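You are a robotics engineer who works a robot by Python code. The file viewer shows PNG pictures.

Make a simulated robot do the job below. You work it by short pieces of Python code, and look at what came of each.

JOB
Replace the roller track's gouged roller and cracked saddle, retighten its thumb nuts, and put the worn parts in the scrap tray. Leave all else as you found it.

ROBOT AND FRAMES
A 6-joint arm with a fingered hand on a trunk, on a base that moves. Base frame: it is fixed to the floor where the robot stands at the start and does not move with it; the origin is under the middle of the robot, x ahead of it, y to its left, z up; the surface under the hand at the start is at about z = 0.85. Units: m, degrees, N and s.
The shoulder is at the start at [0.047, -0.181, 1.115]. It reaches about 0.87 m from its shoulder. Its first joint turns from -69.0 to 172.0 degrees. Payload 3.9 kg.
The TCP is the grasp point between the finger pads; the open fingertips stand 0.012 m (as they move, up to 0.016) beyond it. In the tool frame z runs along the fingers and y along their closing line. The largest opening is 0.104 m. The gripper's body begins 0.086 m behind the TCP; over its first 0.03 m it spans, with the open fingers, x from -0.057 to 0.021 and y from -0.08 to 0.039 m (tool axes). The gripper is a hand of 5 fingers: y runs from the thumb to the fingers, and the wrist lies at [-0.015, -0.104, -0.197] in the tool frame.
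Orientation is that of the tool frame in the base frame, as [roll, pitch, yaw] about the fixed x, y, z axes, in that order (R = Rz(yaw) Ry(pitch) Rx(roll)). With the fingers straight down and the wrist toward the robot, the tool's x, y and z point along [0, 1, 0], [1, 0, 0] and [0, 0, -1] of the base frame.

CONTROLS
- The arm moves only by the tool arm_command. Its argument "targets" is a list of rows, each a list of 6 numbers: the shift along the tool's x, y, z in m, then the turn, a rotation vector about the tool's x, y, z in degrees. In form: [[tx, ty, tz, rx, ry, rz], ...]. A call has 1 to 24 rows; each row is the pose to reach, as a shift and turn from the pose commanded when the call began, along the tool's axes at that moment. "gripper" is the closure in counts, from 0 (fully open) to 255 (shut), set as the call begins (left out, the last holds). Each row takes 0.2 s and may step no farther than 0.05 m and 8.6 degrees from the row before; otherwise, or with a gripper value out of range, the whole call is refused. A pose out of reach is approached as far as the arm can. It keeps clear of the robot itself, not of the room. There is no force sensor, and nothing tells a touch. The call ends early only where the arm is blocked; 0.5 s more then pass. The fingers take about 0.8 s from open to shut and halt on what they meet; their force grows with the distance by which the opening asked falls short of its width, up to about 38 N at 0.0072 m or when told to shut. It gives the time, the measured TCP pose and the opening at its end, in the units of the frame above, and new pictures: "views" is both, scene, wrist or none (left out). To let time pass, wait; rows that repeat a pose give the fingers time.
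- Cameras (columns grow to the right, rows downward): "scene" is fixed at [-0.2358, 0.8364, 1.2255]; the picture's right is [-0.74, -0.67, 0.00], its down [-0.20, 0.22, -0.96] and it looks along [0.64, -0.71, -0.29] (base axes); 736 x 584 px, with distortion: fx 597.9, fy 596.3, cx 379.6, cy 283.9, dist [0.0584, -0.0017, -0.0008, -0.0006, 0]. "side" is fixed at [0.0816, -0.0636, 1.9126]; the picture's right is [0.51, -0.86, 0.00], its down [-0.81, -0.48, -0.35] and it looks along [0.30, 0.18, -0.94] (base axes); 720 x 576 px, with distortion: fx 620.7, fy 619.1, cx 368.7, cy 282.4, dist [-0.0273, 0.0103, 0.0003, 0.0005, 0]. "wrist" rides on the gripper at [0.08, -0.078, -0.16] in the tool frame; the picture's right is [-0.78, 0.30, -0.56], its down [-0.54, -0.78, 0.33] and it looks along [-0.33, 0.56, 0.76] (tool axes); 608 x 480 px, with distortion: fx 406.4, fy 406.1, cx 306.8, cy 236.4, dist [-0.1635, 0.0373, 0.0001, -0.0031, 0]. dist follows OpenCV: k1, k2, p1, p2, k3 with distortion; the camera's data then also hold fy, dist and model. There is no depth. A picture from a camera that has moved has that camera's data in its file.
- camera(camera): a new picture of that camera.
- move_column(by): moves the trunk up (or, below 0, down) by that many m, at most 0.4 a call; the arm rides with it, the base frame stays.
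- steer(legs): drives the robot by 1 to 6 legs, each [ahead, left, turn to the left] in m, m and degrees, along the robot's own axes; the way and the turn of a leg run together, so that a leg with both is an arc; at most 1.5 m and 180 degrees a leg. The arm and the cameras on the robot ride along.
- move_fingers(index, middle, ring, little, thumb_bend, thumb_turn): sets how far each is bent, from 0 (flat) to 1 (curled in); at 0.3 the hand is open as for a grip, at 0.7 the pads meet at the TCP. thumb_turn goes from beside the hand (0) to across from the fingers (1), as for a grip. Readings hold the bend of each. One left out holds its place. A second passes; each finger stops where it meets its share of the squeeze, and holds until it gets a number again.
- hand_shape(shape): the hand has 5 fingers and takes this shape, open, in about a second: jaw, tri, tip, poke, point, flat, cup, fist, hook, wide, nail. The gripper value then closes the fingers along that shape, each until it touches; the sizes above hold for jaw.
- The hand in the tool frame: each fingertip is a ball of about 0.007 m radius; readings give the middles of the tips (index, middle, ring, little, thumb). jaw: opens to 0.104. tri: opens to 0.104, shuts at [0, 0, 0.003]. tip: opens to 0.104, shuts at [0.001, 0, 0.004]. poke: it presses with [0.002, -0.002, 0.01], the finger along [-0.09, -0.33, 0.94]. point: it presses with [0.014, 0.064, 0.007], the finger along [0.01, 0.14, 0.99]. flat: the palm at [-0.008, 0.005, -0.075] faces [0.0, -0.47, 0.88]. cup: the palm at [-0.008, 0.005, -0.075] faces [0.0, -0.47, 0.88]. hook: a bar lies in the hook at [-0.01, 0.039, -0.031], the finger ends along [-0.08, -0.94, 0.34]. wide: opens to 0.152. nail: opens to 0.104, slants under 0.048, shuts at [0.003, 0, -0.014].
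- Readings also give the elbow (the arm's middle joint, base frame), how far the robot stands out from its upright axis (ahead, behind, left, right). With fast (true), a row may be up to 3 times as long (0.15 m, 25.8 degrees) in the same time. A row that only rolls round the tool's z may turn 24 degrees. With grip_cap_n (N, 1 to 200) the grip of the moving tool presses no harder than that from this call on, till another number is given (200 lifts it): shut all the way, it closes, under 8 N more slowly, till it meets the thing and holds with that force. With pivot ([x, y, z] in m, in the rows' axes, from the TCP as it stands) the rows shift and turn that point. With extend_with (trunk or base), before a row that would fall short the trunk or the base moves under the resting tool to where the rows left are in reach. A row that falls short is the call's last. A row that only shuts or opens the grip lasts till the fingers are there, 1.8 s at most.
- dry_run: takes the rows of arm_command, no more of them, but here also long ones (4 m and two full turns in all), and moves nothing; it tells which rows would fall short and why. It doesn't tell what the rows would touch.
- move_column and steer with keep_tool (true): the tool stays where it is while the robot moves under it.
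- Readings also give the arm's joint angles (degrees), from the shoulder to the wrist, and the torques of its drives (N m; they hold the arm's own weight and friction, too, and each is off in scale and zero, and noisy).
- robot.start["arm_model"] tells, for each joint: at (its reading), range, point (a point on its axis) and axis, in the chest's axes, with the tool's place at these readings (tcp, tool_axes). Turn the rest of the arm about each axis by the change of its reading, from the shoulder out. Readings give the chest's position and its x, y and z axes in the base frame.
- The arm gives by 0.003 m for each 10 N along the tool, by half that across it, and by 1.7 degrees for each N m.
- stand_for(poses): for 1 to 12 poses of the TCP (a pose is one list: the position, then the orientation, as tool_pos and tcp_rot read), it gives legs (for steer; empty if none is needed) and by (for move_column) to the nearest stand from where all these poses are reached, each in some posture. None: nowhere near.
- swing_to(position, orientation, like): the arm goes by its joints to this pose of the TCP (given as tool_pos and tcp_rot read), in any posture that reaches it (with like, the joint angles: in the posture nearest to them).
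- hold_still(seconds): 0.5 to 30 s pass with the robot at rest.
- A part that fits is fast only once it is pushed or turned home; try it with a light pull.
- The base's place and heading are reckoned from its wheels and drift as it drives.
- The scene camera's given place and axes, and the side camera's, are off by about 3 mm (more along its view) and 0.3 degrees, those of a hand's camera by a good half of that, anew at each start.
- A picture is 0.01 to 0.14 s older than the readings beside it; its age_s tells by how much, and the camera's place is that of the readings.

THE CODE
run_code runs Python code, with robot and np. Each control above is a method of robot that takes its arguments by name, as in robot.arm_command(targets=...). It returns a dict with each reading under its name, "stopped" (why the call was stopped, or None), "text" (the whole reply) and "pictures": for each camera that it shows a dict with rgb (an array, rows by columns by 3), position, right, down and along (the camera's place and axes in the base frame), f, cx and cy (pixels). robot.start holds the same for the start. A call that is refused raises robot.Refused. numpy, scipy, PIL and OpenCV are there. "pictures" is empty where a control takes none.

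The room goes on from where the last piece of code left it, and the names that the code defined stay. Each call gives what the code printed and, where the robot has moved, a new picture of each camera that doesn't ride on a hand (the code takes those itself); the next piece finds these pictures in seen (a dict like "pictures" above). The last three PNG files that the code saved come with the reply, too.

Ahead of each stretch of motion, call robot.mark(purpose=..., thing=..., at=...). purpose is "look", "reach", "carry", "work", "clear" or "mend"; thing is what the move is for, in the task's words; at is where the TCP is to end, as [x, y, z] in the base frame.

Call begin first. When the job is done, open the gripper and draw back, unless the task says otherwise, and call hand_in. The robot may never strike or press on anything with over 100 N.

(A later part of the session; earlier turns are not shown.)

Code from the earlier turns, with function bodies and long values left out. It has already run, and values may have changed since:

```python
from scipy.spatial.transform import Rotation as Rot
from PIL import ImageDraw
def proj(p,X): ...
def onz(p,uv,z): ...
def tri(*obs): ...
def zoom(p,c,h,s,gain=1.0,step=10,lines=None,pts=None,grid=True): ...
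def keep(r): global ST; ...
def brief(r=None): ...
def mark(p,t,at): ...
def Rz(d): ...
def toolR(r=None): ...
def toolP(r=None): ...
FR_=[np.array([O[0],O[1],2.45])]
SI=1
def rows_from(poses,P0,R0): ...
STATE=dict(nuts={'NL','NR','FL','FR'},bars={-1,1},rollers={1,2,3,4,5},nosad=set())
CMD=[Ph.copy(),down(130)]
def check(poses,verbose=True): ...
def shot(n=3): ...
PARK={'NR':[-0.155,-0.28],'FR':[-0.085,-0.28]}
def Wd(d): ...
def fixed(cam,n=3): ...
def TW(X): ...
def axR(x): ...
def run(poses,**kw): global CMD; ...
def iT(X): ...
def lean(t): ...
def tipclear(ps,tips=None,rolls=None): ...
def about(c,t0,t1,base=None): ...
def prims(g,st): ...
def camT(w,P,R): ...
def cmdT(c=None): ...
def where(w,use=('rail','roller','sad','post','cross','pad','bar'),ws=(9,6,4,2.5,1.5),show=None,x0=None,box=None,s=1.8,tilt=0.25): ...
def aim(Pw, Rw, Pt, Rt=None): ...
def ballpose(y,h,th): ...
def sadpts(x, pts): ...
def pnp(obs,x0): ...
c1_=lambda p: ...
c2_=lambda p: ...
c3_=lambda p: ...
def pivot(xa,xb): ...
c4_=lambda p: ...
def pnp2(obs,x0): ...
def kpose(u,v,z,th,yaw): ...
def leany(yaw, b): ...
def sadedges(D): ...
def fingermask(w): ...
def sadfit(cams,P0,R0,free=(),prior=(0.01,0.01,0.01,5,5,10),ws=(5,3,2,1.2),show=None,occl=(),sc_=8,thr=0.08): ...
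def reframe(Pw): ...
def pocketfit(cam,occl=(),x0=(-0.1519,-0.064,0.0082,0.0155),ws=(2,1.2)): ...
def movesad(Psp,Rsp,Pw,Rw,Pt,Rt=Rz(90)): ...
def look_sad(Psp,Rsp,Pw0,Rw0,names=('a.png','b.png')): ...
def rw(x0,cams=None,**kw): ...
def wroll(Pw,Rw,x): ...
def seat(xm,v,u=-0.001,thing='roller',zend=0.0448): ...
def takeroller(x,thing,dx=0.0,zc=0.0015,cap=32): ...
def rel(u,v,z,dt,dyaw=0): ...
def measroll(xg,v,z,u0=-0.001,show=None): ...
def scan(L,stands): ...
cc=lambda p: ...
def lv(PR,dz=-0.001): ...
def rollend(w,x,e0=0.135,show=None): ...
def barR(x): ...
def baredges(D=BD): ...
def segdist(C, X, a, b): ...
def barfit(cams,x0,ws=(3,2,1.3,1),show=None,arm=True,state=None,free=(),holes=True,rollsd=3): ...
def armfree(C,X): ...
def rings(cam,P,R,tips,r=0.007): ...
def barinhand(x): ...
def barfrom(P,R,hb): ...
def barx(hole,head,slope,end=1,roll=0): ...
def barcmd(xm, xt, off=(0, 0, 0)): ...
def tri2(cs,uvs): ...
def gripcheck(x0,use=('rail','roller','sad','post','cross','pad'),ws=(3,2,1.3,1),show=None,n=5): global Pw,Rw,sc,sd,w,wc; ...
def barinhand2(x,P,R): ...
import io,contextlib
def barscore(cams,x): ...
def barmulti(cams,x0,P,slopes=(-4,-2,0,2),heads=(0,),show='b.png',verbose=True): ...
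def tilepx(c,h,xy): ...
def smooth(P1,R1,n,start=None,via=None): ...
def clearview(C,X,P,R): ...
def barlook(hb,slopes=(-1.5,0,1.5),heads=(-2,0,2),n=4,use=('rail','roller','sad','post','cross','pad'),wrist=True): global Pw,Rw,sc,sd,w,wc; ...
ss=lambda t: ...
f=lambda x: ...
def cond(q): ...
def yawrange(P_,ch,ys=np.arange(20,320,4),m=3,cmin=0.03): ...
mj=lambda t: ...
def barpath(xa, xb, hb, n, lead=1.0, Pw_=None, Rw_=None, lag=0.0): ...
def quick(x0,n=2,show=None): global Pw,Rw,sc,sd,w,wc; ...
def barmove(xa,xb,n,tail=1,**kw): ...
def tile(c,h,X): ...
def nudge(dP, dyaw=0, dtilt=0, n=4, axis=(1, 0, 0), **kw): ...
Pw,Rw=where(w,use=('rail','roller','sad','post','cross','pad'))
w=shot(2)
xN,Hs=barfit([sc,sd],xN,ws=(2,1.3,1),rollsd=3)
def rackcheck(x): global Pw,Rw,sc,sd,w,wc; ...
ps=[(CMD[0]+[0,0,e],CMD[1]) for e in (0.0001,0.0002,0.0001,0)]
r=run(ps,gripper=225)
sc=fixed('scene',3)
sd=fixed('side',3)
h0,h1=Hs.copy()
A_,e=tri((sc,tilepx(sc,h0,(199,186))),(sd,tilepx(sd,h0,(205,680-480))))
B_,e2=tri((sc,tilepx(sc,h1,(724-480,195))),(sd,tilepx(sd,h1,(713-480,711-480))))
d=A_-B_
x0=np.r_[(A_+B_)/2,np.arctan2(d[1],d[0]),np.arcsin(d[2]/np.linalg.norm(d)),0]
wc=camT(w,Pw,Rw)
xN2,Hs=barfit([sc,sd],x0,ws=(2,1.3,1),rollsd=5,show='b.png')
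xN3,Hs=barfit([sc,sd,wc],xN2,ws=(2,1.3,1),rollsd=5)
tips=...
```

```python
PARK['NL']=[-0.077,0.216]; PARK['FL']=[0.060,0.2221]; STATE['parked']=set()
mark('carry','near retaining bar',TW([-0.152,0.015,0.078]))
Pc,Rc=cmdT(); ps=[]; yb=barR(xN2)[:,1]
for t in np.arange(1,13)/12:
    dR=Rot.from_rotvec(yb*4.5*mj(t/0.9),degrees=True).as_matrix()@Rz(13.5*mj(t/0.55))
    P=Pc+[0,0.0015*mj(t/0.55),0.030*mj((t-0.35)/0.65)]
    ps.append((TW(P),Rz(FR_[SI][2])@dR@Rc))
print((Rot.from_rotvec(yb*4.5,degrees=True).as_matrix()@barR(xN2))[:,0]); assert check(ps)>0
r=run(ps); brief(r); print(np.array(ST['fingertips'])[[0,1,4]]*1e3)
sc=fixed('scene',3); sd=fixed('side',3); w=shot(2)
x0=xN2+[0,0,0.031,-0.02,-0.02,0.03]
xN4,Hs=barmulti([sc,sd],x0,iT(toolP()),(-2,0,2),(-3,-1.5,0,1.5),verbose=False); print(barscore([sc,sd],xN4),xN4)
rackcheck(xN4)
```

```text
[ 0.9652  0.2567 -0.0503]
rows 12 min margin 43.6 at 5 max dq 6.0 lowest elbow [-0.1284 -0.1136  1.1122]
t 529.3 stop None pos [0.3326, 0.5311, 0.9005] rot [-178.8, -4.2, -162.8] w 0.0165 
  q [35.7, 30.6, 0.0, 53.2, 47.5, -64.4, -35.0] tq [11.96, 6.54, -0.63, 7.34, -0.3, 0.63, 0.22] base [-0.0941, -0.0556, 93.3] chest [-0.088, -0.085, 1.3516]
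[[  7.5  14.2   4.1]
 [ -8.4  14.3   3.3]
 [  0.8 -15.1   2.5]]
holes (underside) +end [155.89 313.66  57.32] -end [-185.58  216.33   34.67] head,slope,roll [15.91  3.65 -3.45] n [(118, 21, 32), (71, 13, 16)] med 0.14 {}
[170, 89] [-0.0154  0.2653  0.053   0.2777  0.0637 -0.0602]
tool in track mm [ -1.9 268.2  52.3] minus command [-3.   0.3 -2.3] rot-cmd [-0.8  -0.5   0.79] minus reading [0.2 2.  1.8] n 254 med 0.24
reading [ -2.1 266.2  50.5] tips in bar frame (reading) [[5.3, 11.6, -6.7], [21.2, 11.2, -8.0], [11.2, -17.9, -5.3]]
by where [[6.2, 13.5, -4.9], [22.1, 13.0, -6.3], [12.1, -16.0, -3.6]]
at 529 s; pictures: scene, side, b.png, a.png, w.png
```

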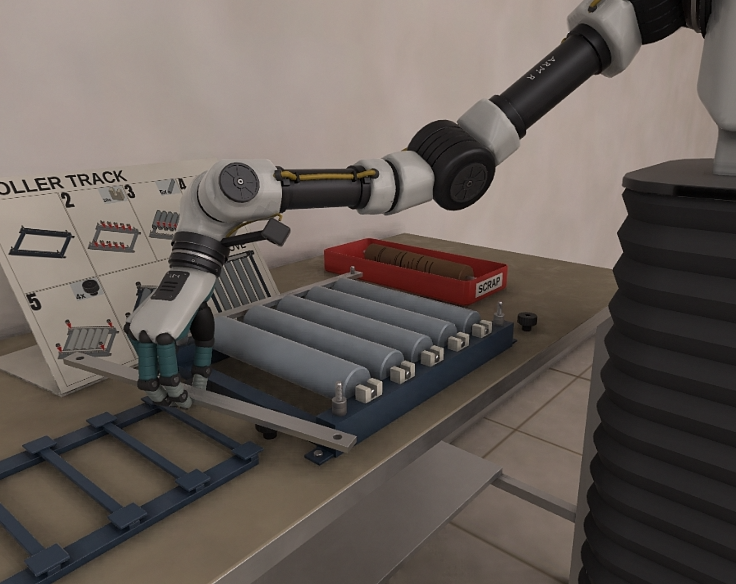

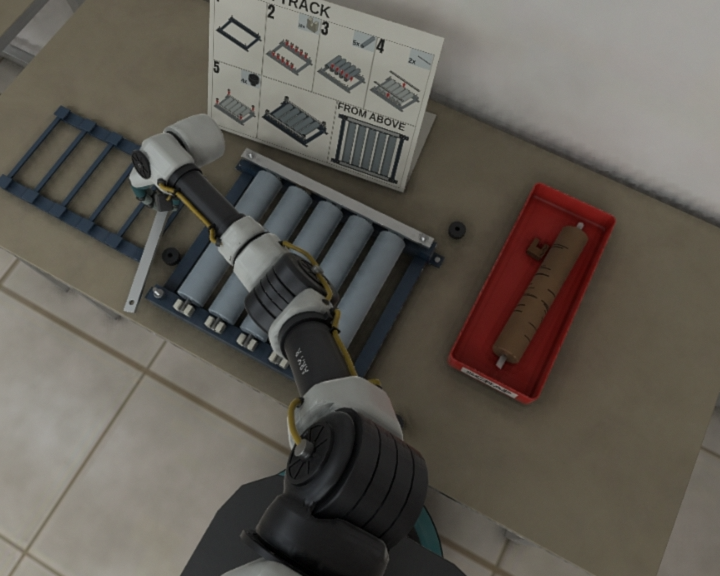

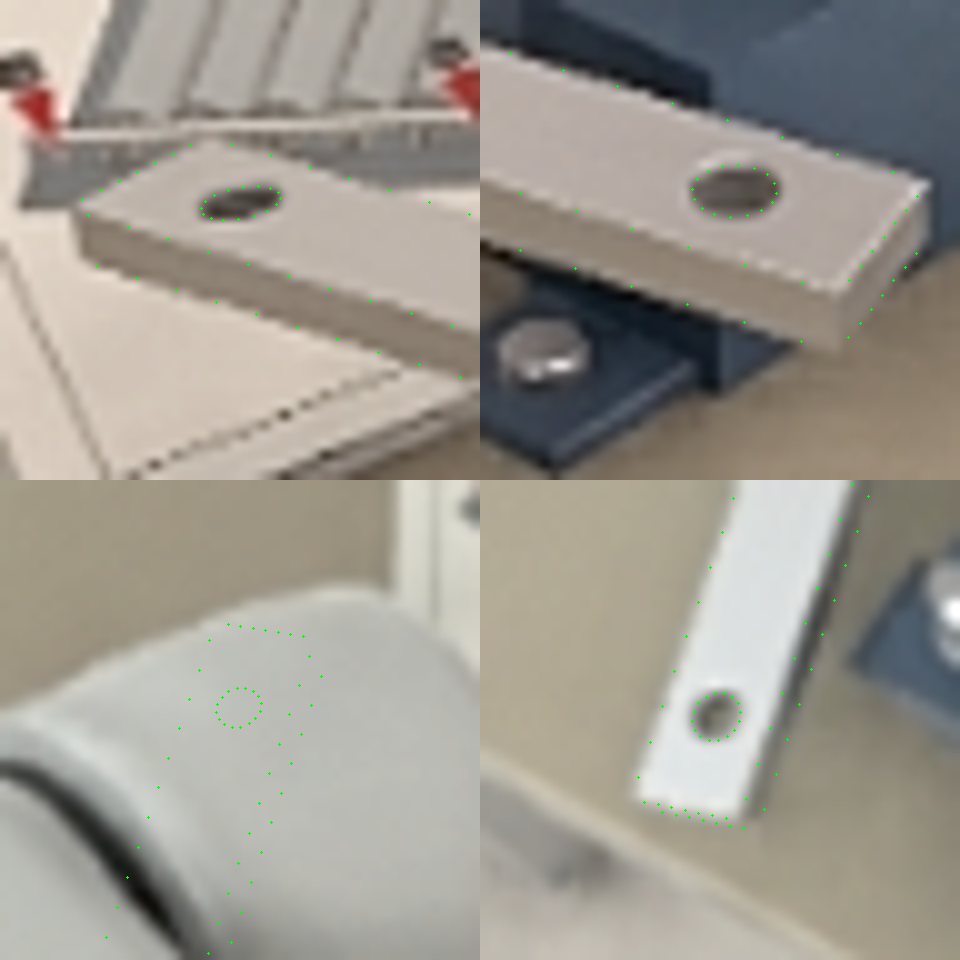

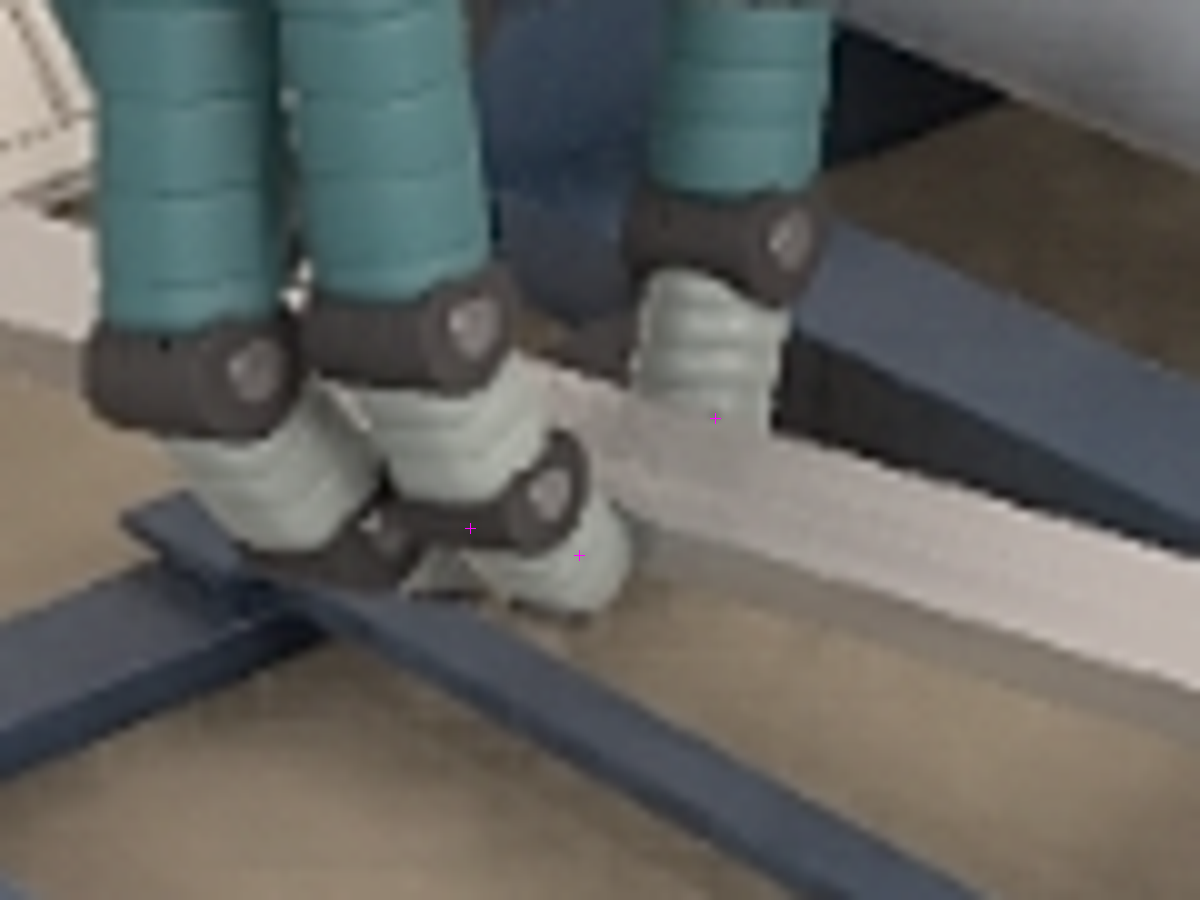

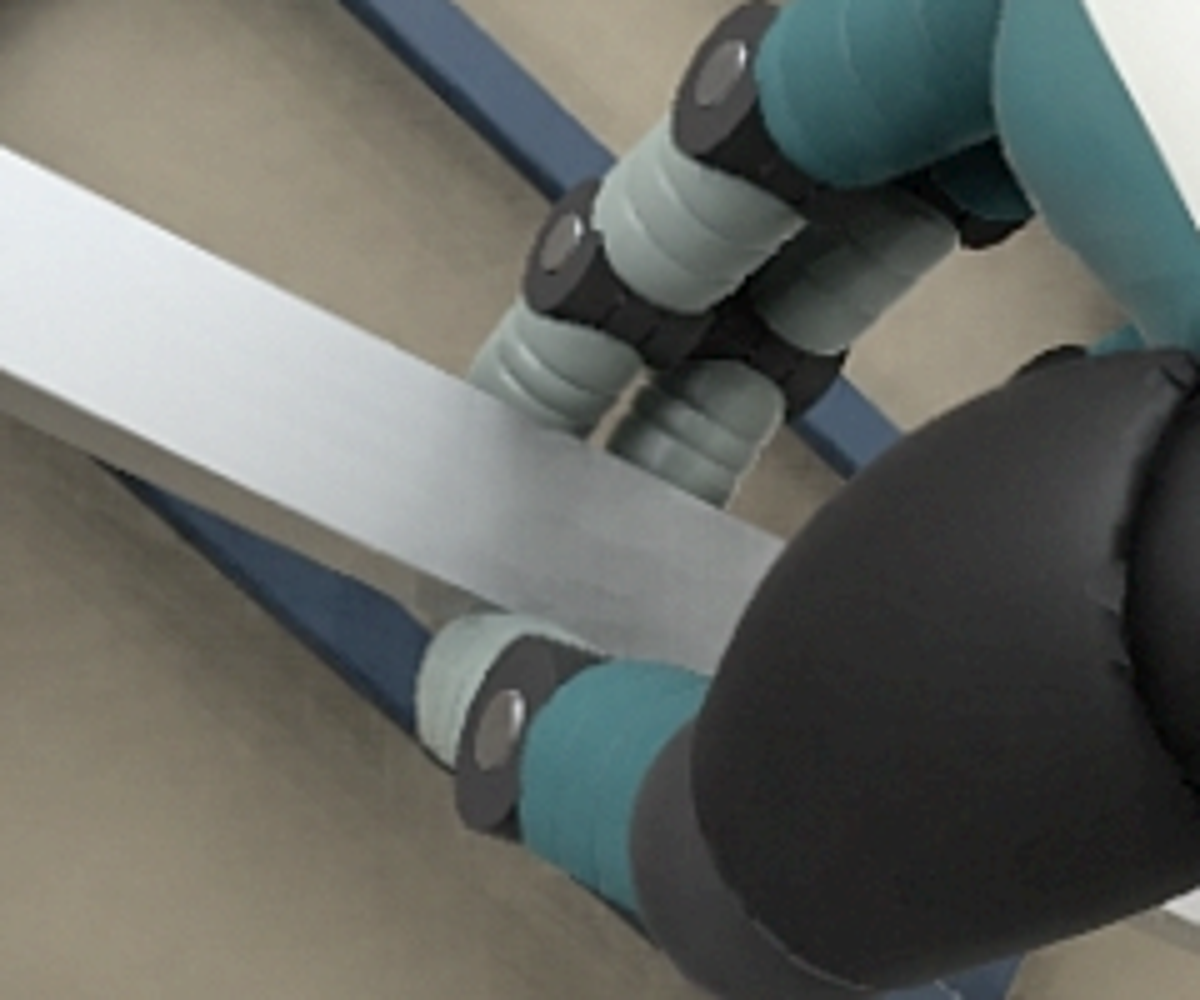

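```python
Pw=iT(toolP())+[0,0.002,0.001]; Rw=Rot.from_rotvec([0,0,0.3],degrees=True).as_matrix()@Rz(-FR_[SI][2])@toolR()
hb=barinhand2(xN4,Pw,Rw); print(hb)
xt=barx([-0.1519,-0.178,0.089],90,0.6,end=-1,roll=-2)
ps=[]
for t in np.arange(1,25)/24:
    s=np.full(6,mj((t-0.14)/0.86)); s[[2,4]]=mj(t/0.36); x=xN4+(xt-xN4)*s; x[2]+=0.008*np.sin(np.pi*min(1,t))**2
    Rt=barR(x)@hb[1].T; Pt=x[:3]-Rt@hb[0]; P,R=aim(Pw,Rw,Pt,Rt); P=P+Wd([-0.003,-0.003,-0.003])*s[0]; ps.append((P,R))
    e=[x[:3]+barR(x)@[k*0.195,0,-0.007] for k in (1,-1)]
    ss_=np.linspace(-0.195,0.195,79); L=x[:3]+np.outer(ss_,barR(x)[:,0])-[0,0,0.007]; dd=np.linalg.norm(L[:,:2]-[-0.152,0.178],axis=1)
    print(round(t,2),(Pt*1e3).round(),(e[0]*1e3).round(),(e[1]*1e3).round(),'NL stud dist',(dd.min()*1e3).round(),'z',(L[dd.argmin(),2]*1e3).round())
check(ps); print(Rot.from_matrix(Rt).as_euler('xyz',degrees=True))
q,cl=clearview(sd['position'],[[-0.1519,-0.178,0.085],[-0.1519,0.178,0.085]],*ps[-1]); print(q,cl,cond(q))
print(robot.dry_run(targets=rows_from(ps,*CMD))['text'])
```

```text
(array([ 0.0137,  0.0004, -0.0005]), array([[-0.9902,  0.0215,  0.1381],
       [ 0.0269,  0.9989,  0.0375],
       [-0.1371,  0.0408, -0.9897]]))
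0.04 [ -2. 268.  52.] [172. 318.  59.] [-202.  212.   34.] NL stud dist 46.0 z 37.0
0.08 [ -2. 268.  56.] [172. 318.  62.] [-202.  212.   39.] NL stud dist 46.0 z 41.0
0.12 [ -2. 268.  63.] [172. 318.  68.] [-202.  212.   48.] NL stud dist 46.0 z 50.0
0.17 [ -2. 268.  73.] [172. 318.  75.] [-202.  211.   59.] NL stud dist 46.0 z 61.0
0.21 [ -3. 267.  83.] [171. 318.  84.] [-203.  209.   72.] NL stud dist 45.0 z 73.0
0.25 [ -5. 264.  92.] [169. 318.  91.] [-204.  203.   83.] NL stud dist 39.0 z 84.0
0.29 [ -8. 258.  98.] [164. 317.  96.] [-205.  191.   91.] NL stud dist 30.0 z 92.0
0.33 [-13. 249. 102.] [155. 316.  99.] [-207.  172.   95.] NL stud dist 15.0 z 95.0
0.38 [-21. 236. 102.] [143. 315. 100.] [-209.  147.   96.] NL stud dist 3.0 z 96.0
0.42 [-30. 220. 103.] [127. 312. 100.] [-210.  116.   96.] NL stud dist 24.0 z 97.0
0.46 [-41. 202. 104.] [107. 308. 101.] [-210.   80.   97.] NL stud dist 45.0 z 98.0
0.5 [-53. 181. 104.] [ 82. 302. 101.] [-208.   42.   97.] NL stud dist 63.0 z 98.0
0.54 [-66. 158. 104.] [ 54. 295. 101.] [-205.    3.   97.] NL stud dist 77.0 z 98.0
0.58 [-79. 135. 103.] [ 24. 285. 100.] [-199.  -35.   96.] NL stud dist 83.0 z 98.0
0.62 [-93. 113. 102.] [ -7. 273. 100.] [-192.  -71.   96.] NL stud dist 82.0 z 98.0
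0.67 [-106.   91.  102.] [-38. 259.  99.] [-184. -102.   95.] NL stud dist 75.0 z 98.0
0.71 [-118.   71.  101.] [-68. 245.  98.] [-176. -129.   94.] NL stud dist 62.0 z 97.0
0.75 [-128.   53.  100.] [-93. 231.  97.] [-169. -151.   93.] NL stud dist 47.0 z 96.0
0.79 [-137.   38.   99.] [-115.  219.   96.] [-163. -168.   92.] NL stud dist 32.0 z 95.0
0.83 [-143.   27.   98.] [-131.  209.   95.] [-158. -181.   91.] NL stud dist 19.0 z 95.0
0.88 [-148.   20.   97.] [-142.  201.   94.] [-155. -189.   90.] NL stud dist 9.0 z 94.0
0.92 [-150.   15.   96.] [-149.  197.   93.] [-153. -193.   89.] NL stud dist 3.0 z 93.0
0.96 [-151.   14.   96.] [-151.  195.   93.] [-152. -195.   89.] NL stud dist 2.0 z 93.0
1.0 [-151.   13.   96.] [-152.  195.   93.] [-152. -195.   89.] NL stud dist 2.0 z 93.0
rows 24 min margin 23.9 at 23 max dq 5.0 lowest elbow [-0.0568 -0.1747  1.1325]
[179.8329  -7.2895 -91.521 ]
[ -4.  51.   0. 111.  90. -91. -64.] [array([0.055, 0.234]), array([0.154, 0.143])] [0.0721]
every row is in reach
fingertips at the last pose, as now bent (base frame): [[0.185, 0.254, 0.941], [0.184, 0.271, 0.94], [0.203, 0.297, 1.005], [0.205, 0.31, 1.008], [0.214, 0.262, 0.942]]
at 529 s; pictures: scene, side
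```

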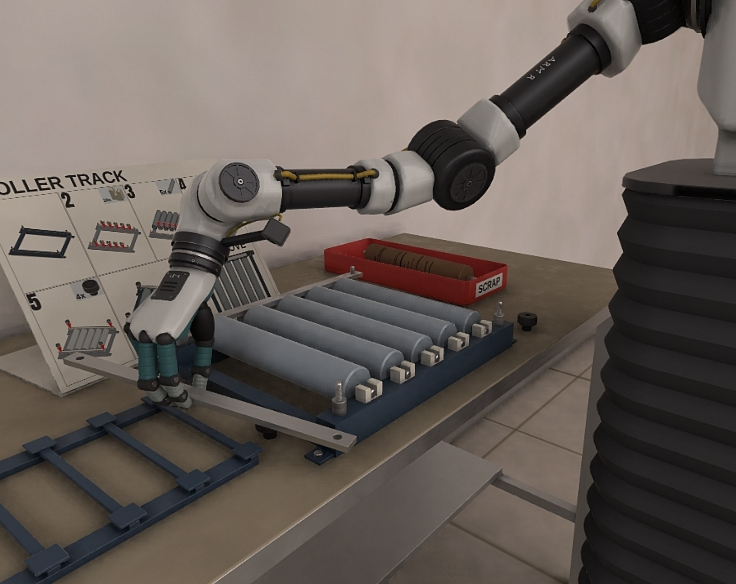

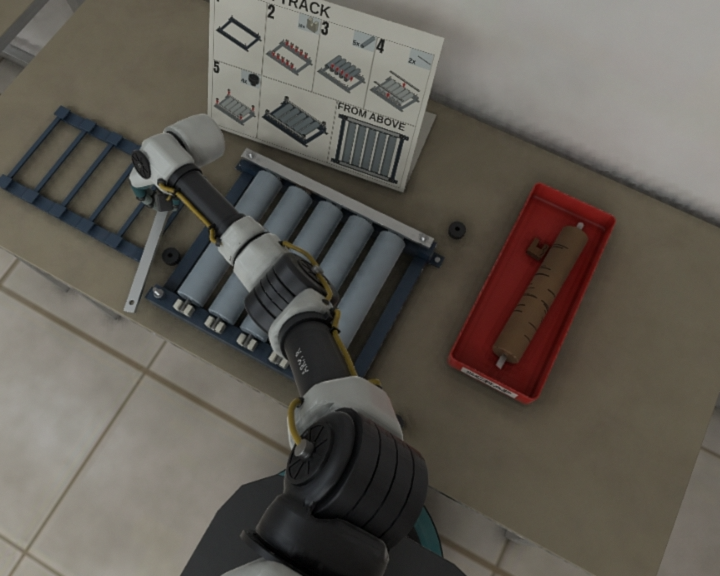

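```python
r=run(ps); brief(r); print(np.array(ST['fingertips'])[[0,1,4]]*1e3)
def look2(hb,slopes=(-3,-1.5,0,1.5,3),heads=(-3,-1.5,0,1.5,3),n=3,x0=None):
    global sc,sd,w,wc,Pw,Rw
    sc=fixed('scene',n); sd=fixed('side',n); w=shot(2)
    Pw,Rw=where(w,use=('rail','roller','sad','post','cross','pad')); wc=camT(w,Pw,Rw); wc['mask']=w['mask']
    x,Hs=barmulti([sc,sd,wc],barfrom(Pw,Rw,hb) if x0 is None else x0,Pw,slopes,heads,verbose=False)
    tips=np.array([Pw+Rw@np.array(t) for t in ST['fingertips']])[[0,1,4]]
    print('score',barscore([sc,sd,wc],x),'tips in bar frame',((tips-x[:3])@barR(x)*1e3).round(1).tolist(),'width',ST['grip_width'])
    X,Tn,nm=baredges(); Xw=x[:3]+X@barR(x).T
    im=zoom(wc,(304,240),(304,240),2,2,grid=False); d_=ImageDraw.Draw(im)
    for a,b in proj(wc,Xw): d_.ellipse([a*2,b*2,a*2+2,b*2+2],fill=(0,255,0))
    im.save('w.png')
    return x,Hs
y1,Hs=look2(hb)
```

```text
t 535.0 stop None pos [0.1985, 0.2623, 0.9449] rot [179.2, -8.5, -88.5] w 0.0163 
  q [-3.4, 50.4, 0.0, 111.9, 89.4, -93.2, -63.5] tq [5.78, 7.21, -0.34, 4.86, -0.07, 0.21, 0.21] base [-0.0941, -0.0556, 93.3] chest [-0.0871, -0.0874, 1.3519]
[[  7.5  14.2   4.1]
 [ -8.7  16.2   3. ]
 [ -1.2 -13.9   2.2]]
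tool in track mm [-150.7    8.6   96.2] minus command [ 0.4 -1.4  0.4] rot-cmd [-1.11 -0.41  0.97] minus reading [0.8 3.  1.3] n 94 med 0.28
holes (underside) +end [-162.05  173.22   90.72] -end [-138.4  -181.79   91.77] head,slope,roll [93.81 -0.17 -3.98] n [(114, 19, 32), (93, 7, 16), (52, 0, 0)] med 0.19 {}
score [148, 102, 51] tips in bar frame [[6.3, 14.4, -3.8], [22.6, 14.9, -5.1], [12.4, -14.4, -5.6]] width 0.0163
at 535 s; pictures: scene, side, b.png, w.png
```

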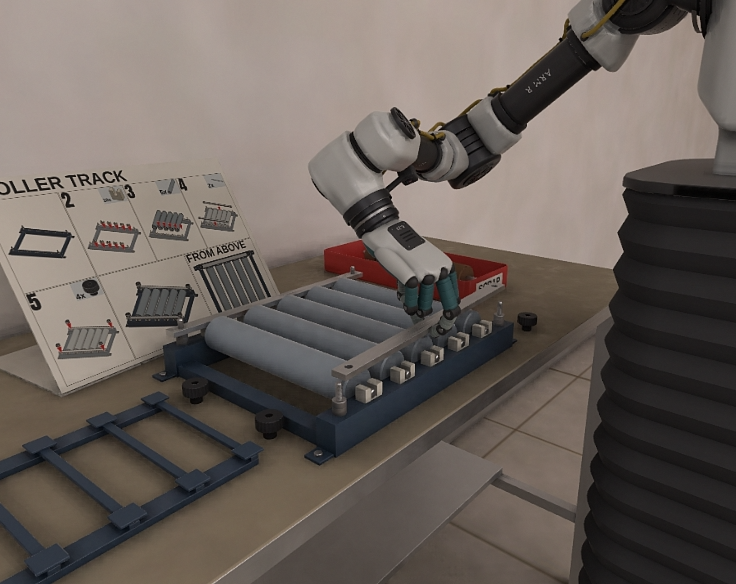

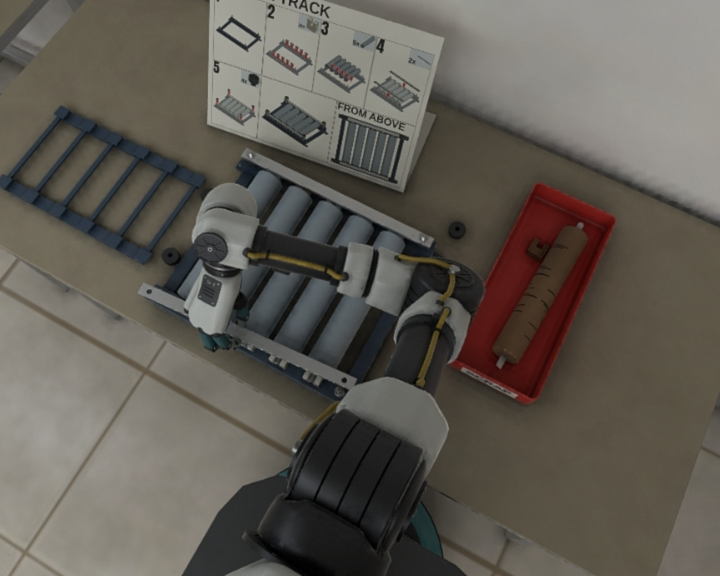

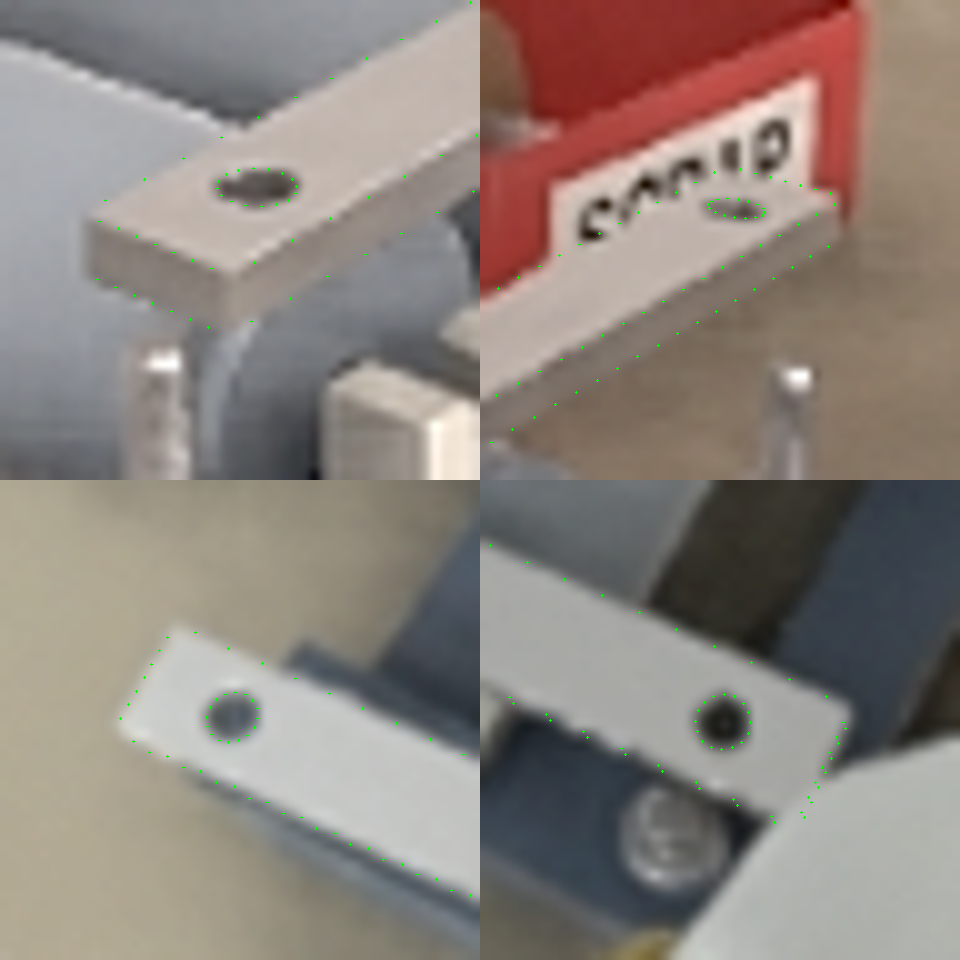

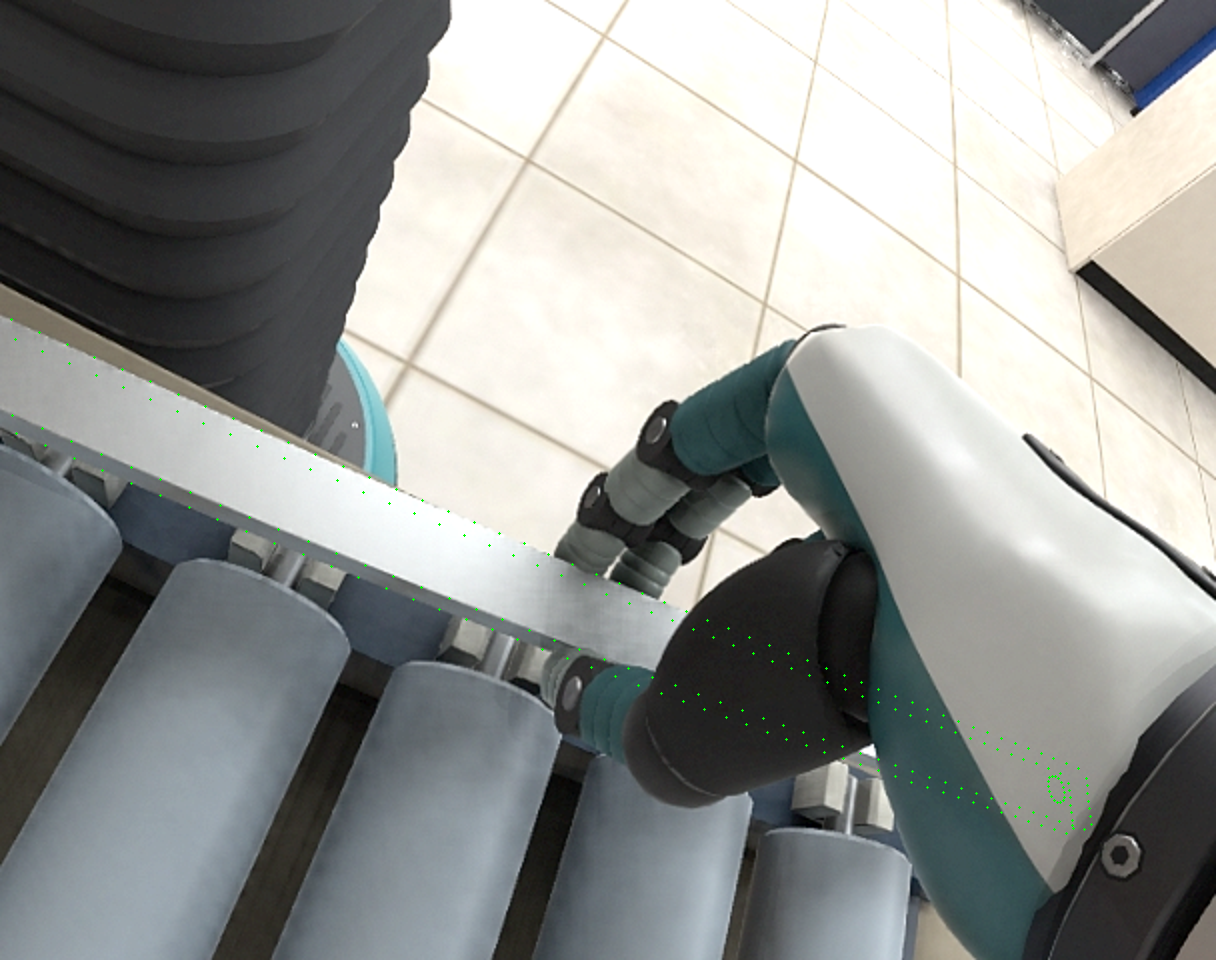

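```python
def fx(x0,n=3,slopes=(0,),heads=(-1.5,0,1.5),show='b.png'):
    global sc,sd,Pw,Rw
    sc=fixed('scene',n); sd=fixed('side',n); Pw=iT(toolP())+[0.0005,0.003,0.001]; Rw=Rz(-FR_[SI][2])@toolR(); res=[]
    for ds in slopes:
        for dh in heads:
            xx=x0+np.r_[0,0,0,np.radians([dh,ds,0])]
            with contextlib.redirect_stdout(io.StringIO()): x,Hs=barfit([sc,sd],xx,ws=(4,3,2,1.3,1),rollsd=5)
            res.append((sum(barscore([sc,sd],x)),x))
    s,x=max(res,key=lambda r:r[0]); print('t',ST['clock'],'score',s,'reading',(iT(toolP())*1e3).round(1),'-cmd',((iT(toolP())-cmdT()[0])*1e3).round(1))
    return barfit([sc,sd],x,ws=(1.3,1),rollsd=5,show=show)
xt=barx([-0.1520,-0.1782,0.0825],90.3,0.5,end=-1,roll=-3)
r=barmove(y1,xt,9,tail=2)
y2,Hs=fx(xt,slopes=(-1,0,1))
```

```text
t 537.5 score 281 reading [-152.5    9.7   86.7] -cmd [ 0.4 -4.2 -1.9]
holes (underside) +end [-148.05  176.66   86.46] -end [-158.55 -178.89   78.49] head,slope,roll [88.31  1.28 -1.61] n [(134, 21, 32), (95, 7, 16)] med 0.15 {}
at 538 s; pictures: scene, side, b.png
```

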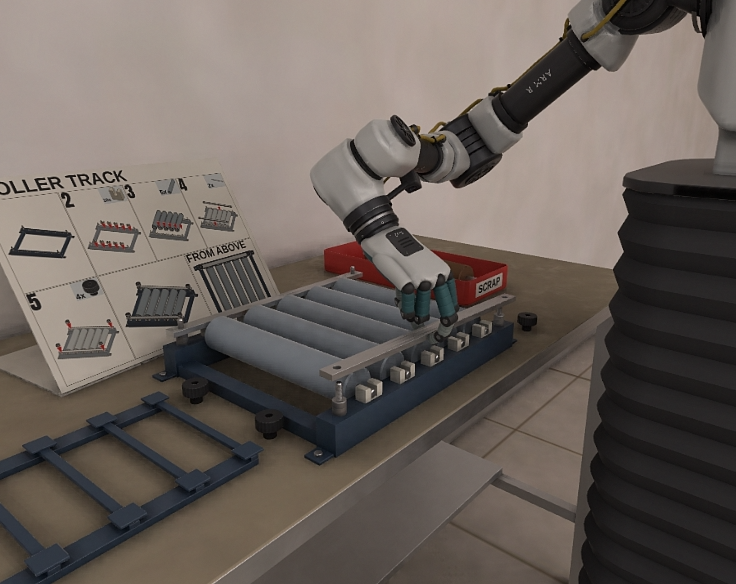

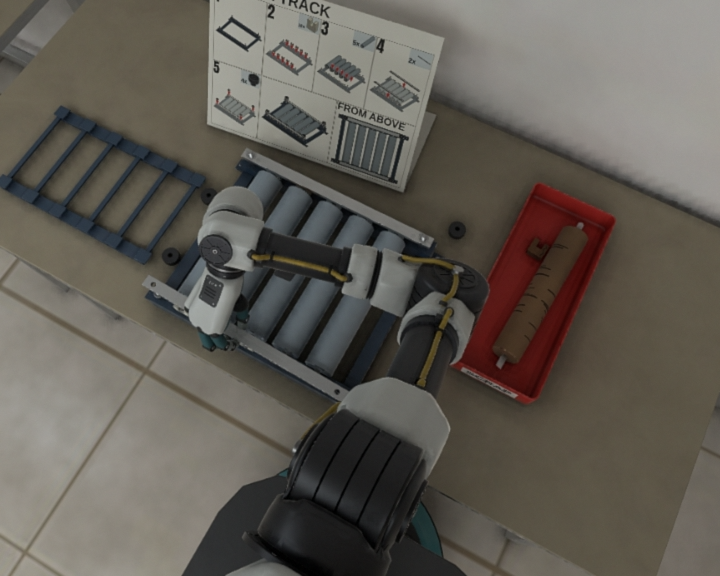

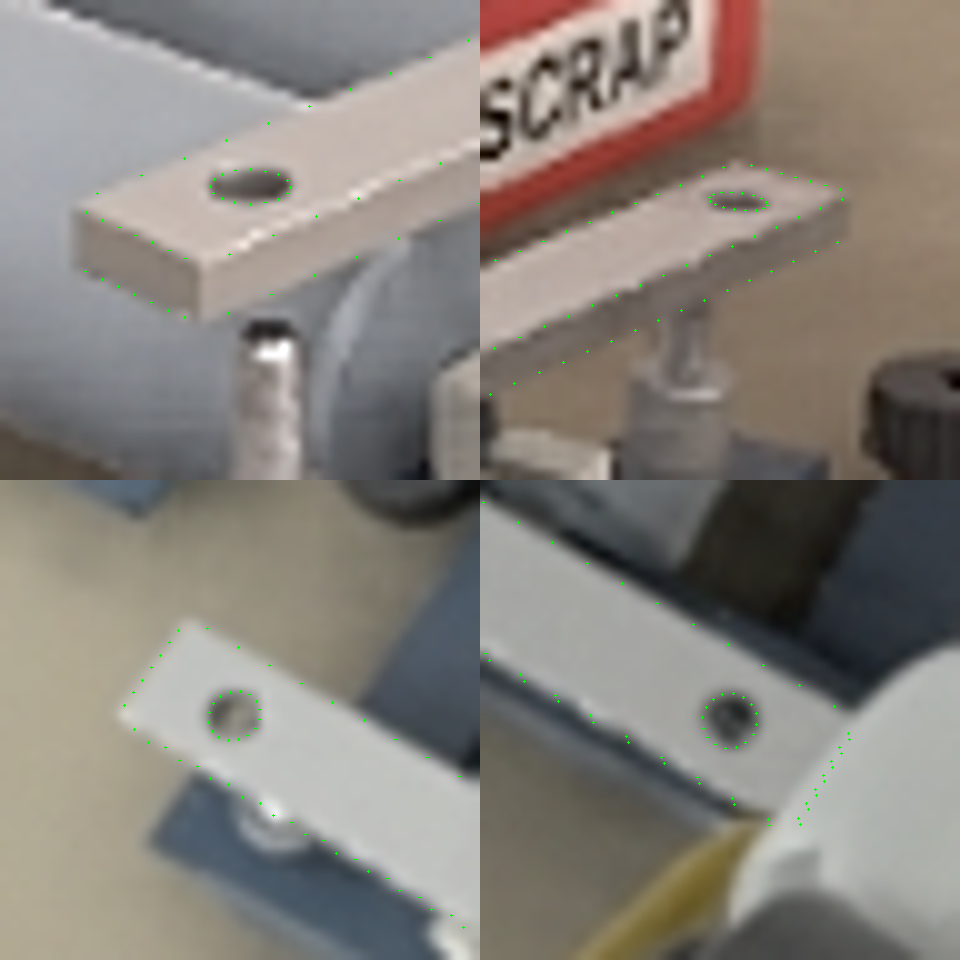

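```python
r=keep(robot.hold_still(seconds=0.8)); y3,Hs=fx(y2,heads=(-1.5,0,1.5,3))
```

```text
t 538.3 score 280 reading [-152.4    9.7   86.6] -cmd [ 0.5 -4.2 -2. ]
holes (underside) +end [-145.75  176.63   86.42] -end [-159.39 -178.82   78.67] head,slope,roll [87.8   1.25 -1.65] n [(131, 21, 32), (91, 7, 16)] med 0.13 {}
at 538 s; pictures: scene, side, b.png
```

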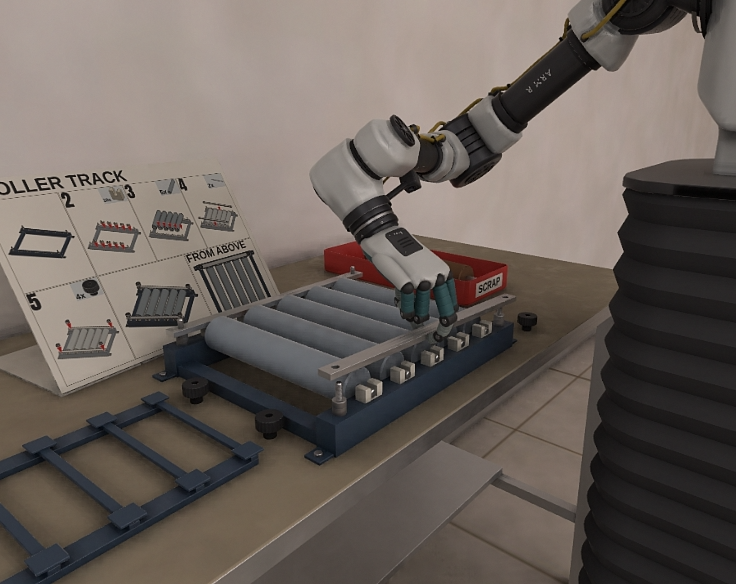

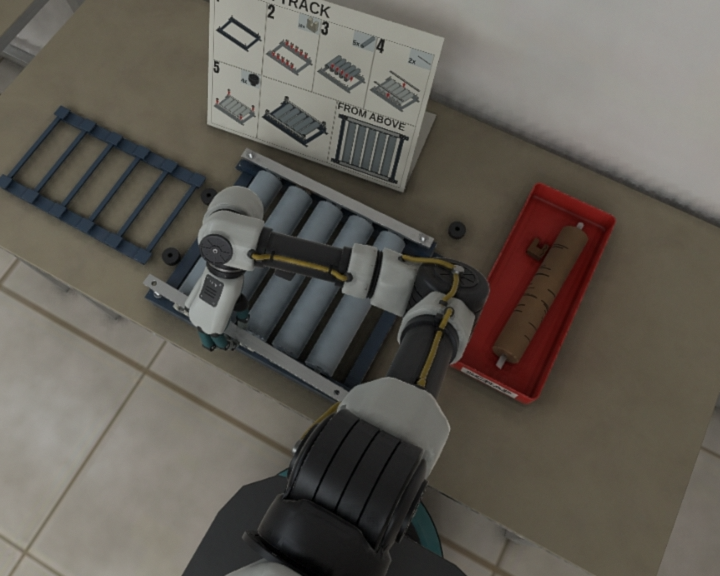

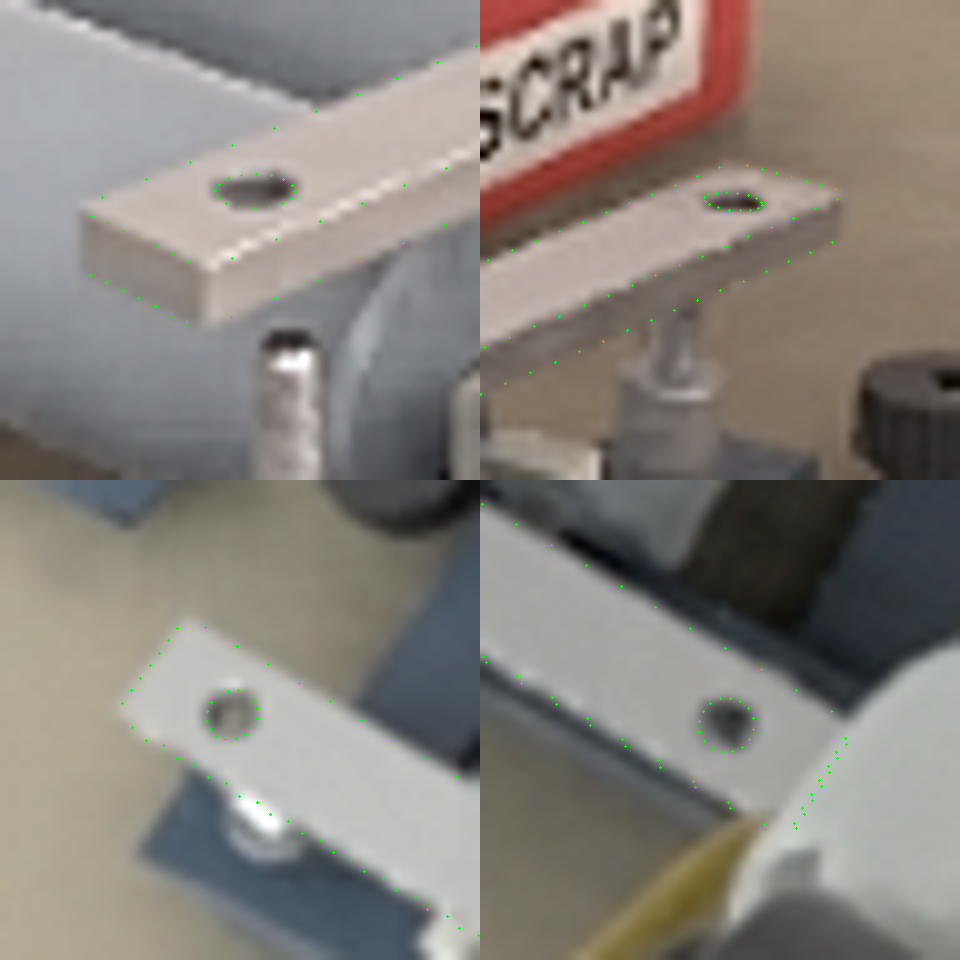

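```python
xa=y3.copy(); xa[3]=np.radians(88.0)
xt=barx([-0.1520,-0.1783,0.0805],89.9,0.6,end=-1,roll=np.degrees(y3[5]))
r=barmove(xa,xt,8,tail=2)
y4,Hs=fx(xt,slopes=(-0.7,0,0.7))
```

```text
t 540.5 score 262 reading [-151.7   11.3   86. ] -cmd [ 0.8 -3.4 -2.2]
holes (underside) +end [-150.94  178.41   84.74] -end [-152.75 -177.36   80.78] head,slope,roll [89.71  0.64 -1.64] n [(126, 21, 31), (81, 7, 16)] med 0.14 {}
at 541 s; pictures: scene, side, b.png
```

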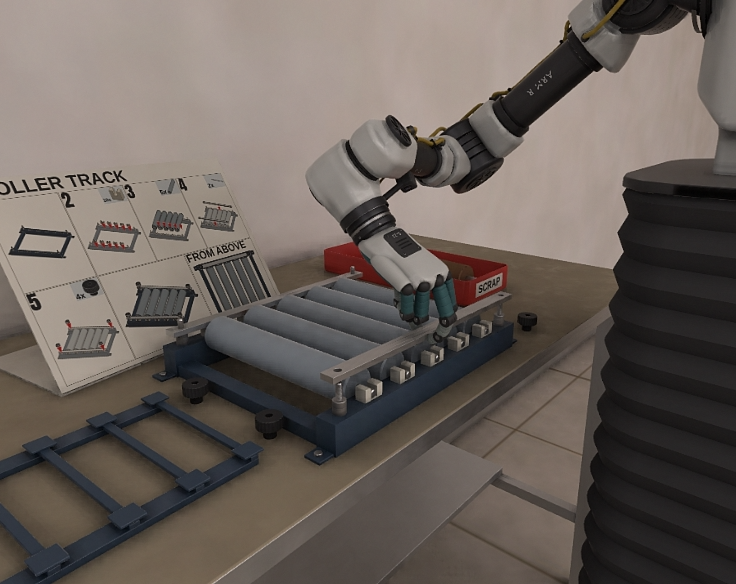

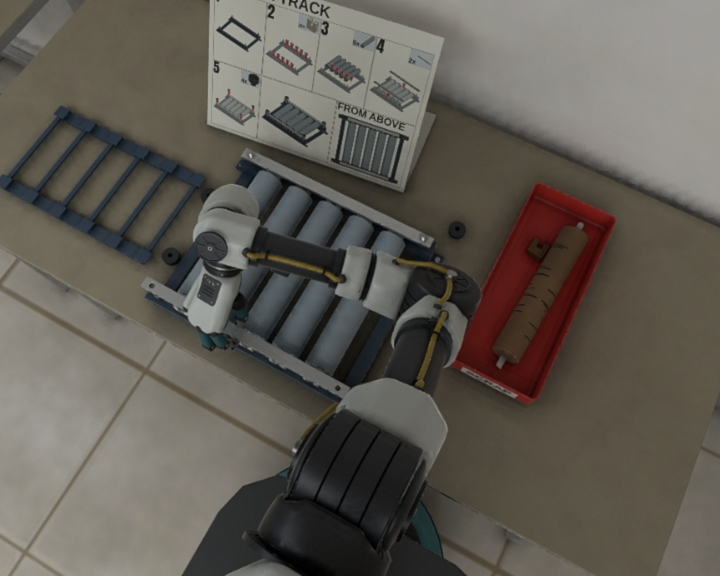

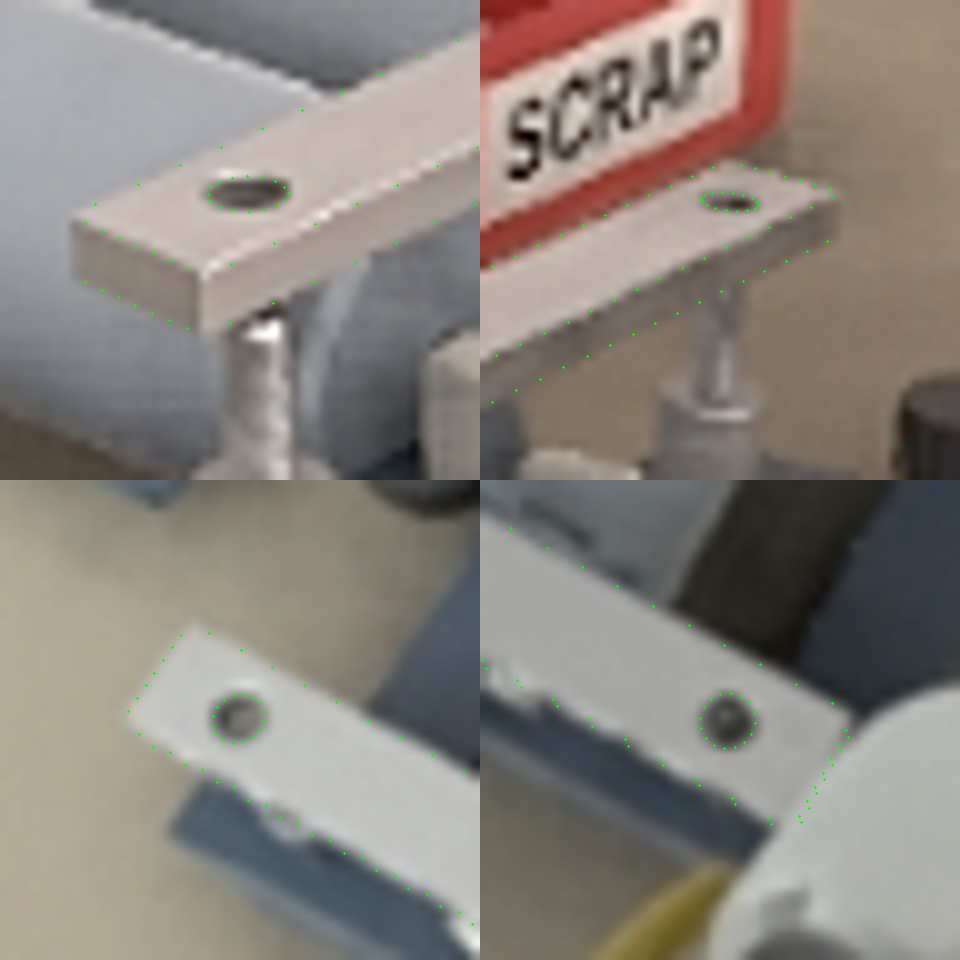

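```python
mark('work','near retaining bar',TW([-0.152,0.014,0.077]))
xt=barx([-0.1520,-0.1779,0.0745],89.95,0.64,end=-1,roll=np.degrees(y4[5]))
hb=barinhand2(y4,Pw,Rw)
ps=[]
for t in np.arange(1,7)/6:
    s=np.full(6,mj(t/0.6)); s[[2,4]]=mj(t); x=y4+(xt-y4)*s; Rt=barR(x)@hb[1].T; ps.append(aim(Pw,Rw,x[:3]-Rt@hb[0],Rt))
r=run(ps)
y5,Hs=fx(xt,slopes=(-0.7,0,0.7),heads=(-0.7,0,0.7))
```

```text
t 541.9 score 256 reading [-151.9   10.1   80.7] -cmd [ 0.7 -4.  -1.2]
holes (underside) +end [-151.76  177.42   78.56] -end [-151.04 -178.36   74.35] head,slope,roll [90.12  0.68 -1.34] n [(128, 19, 32), (80, 7, 16)] med 0.15 {}
at 542 s; pictures: scene, side, b.png
```

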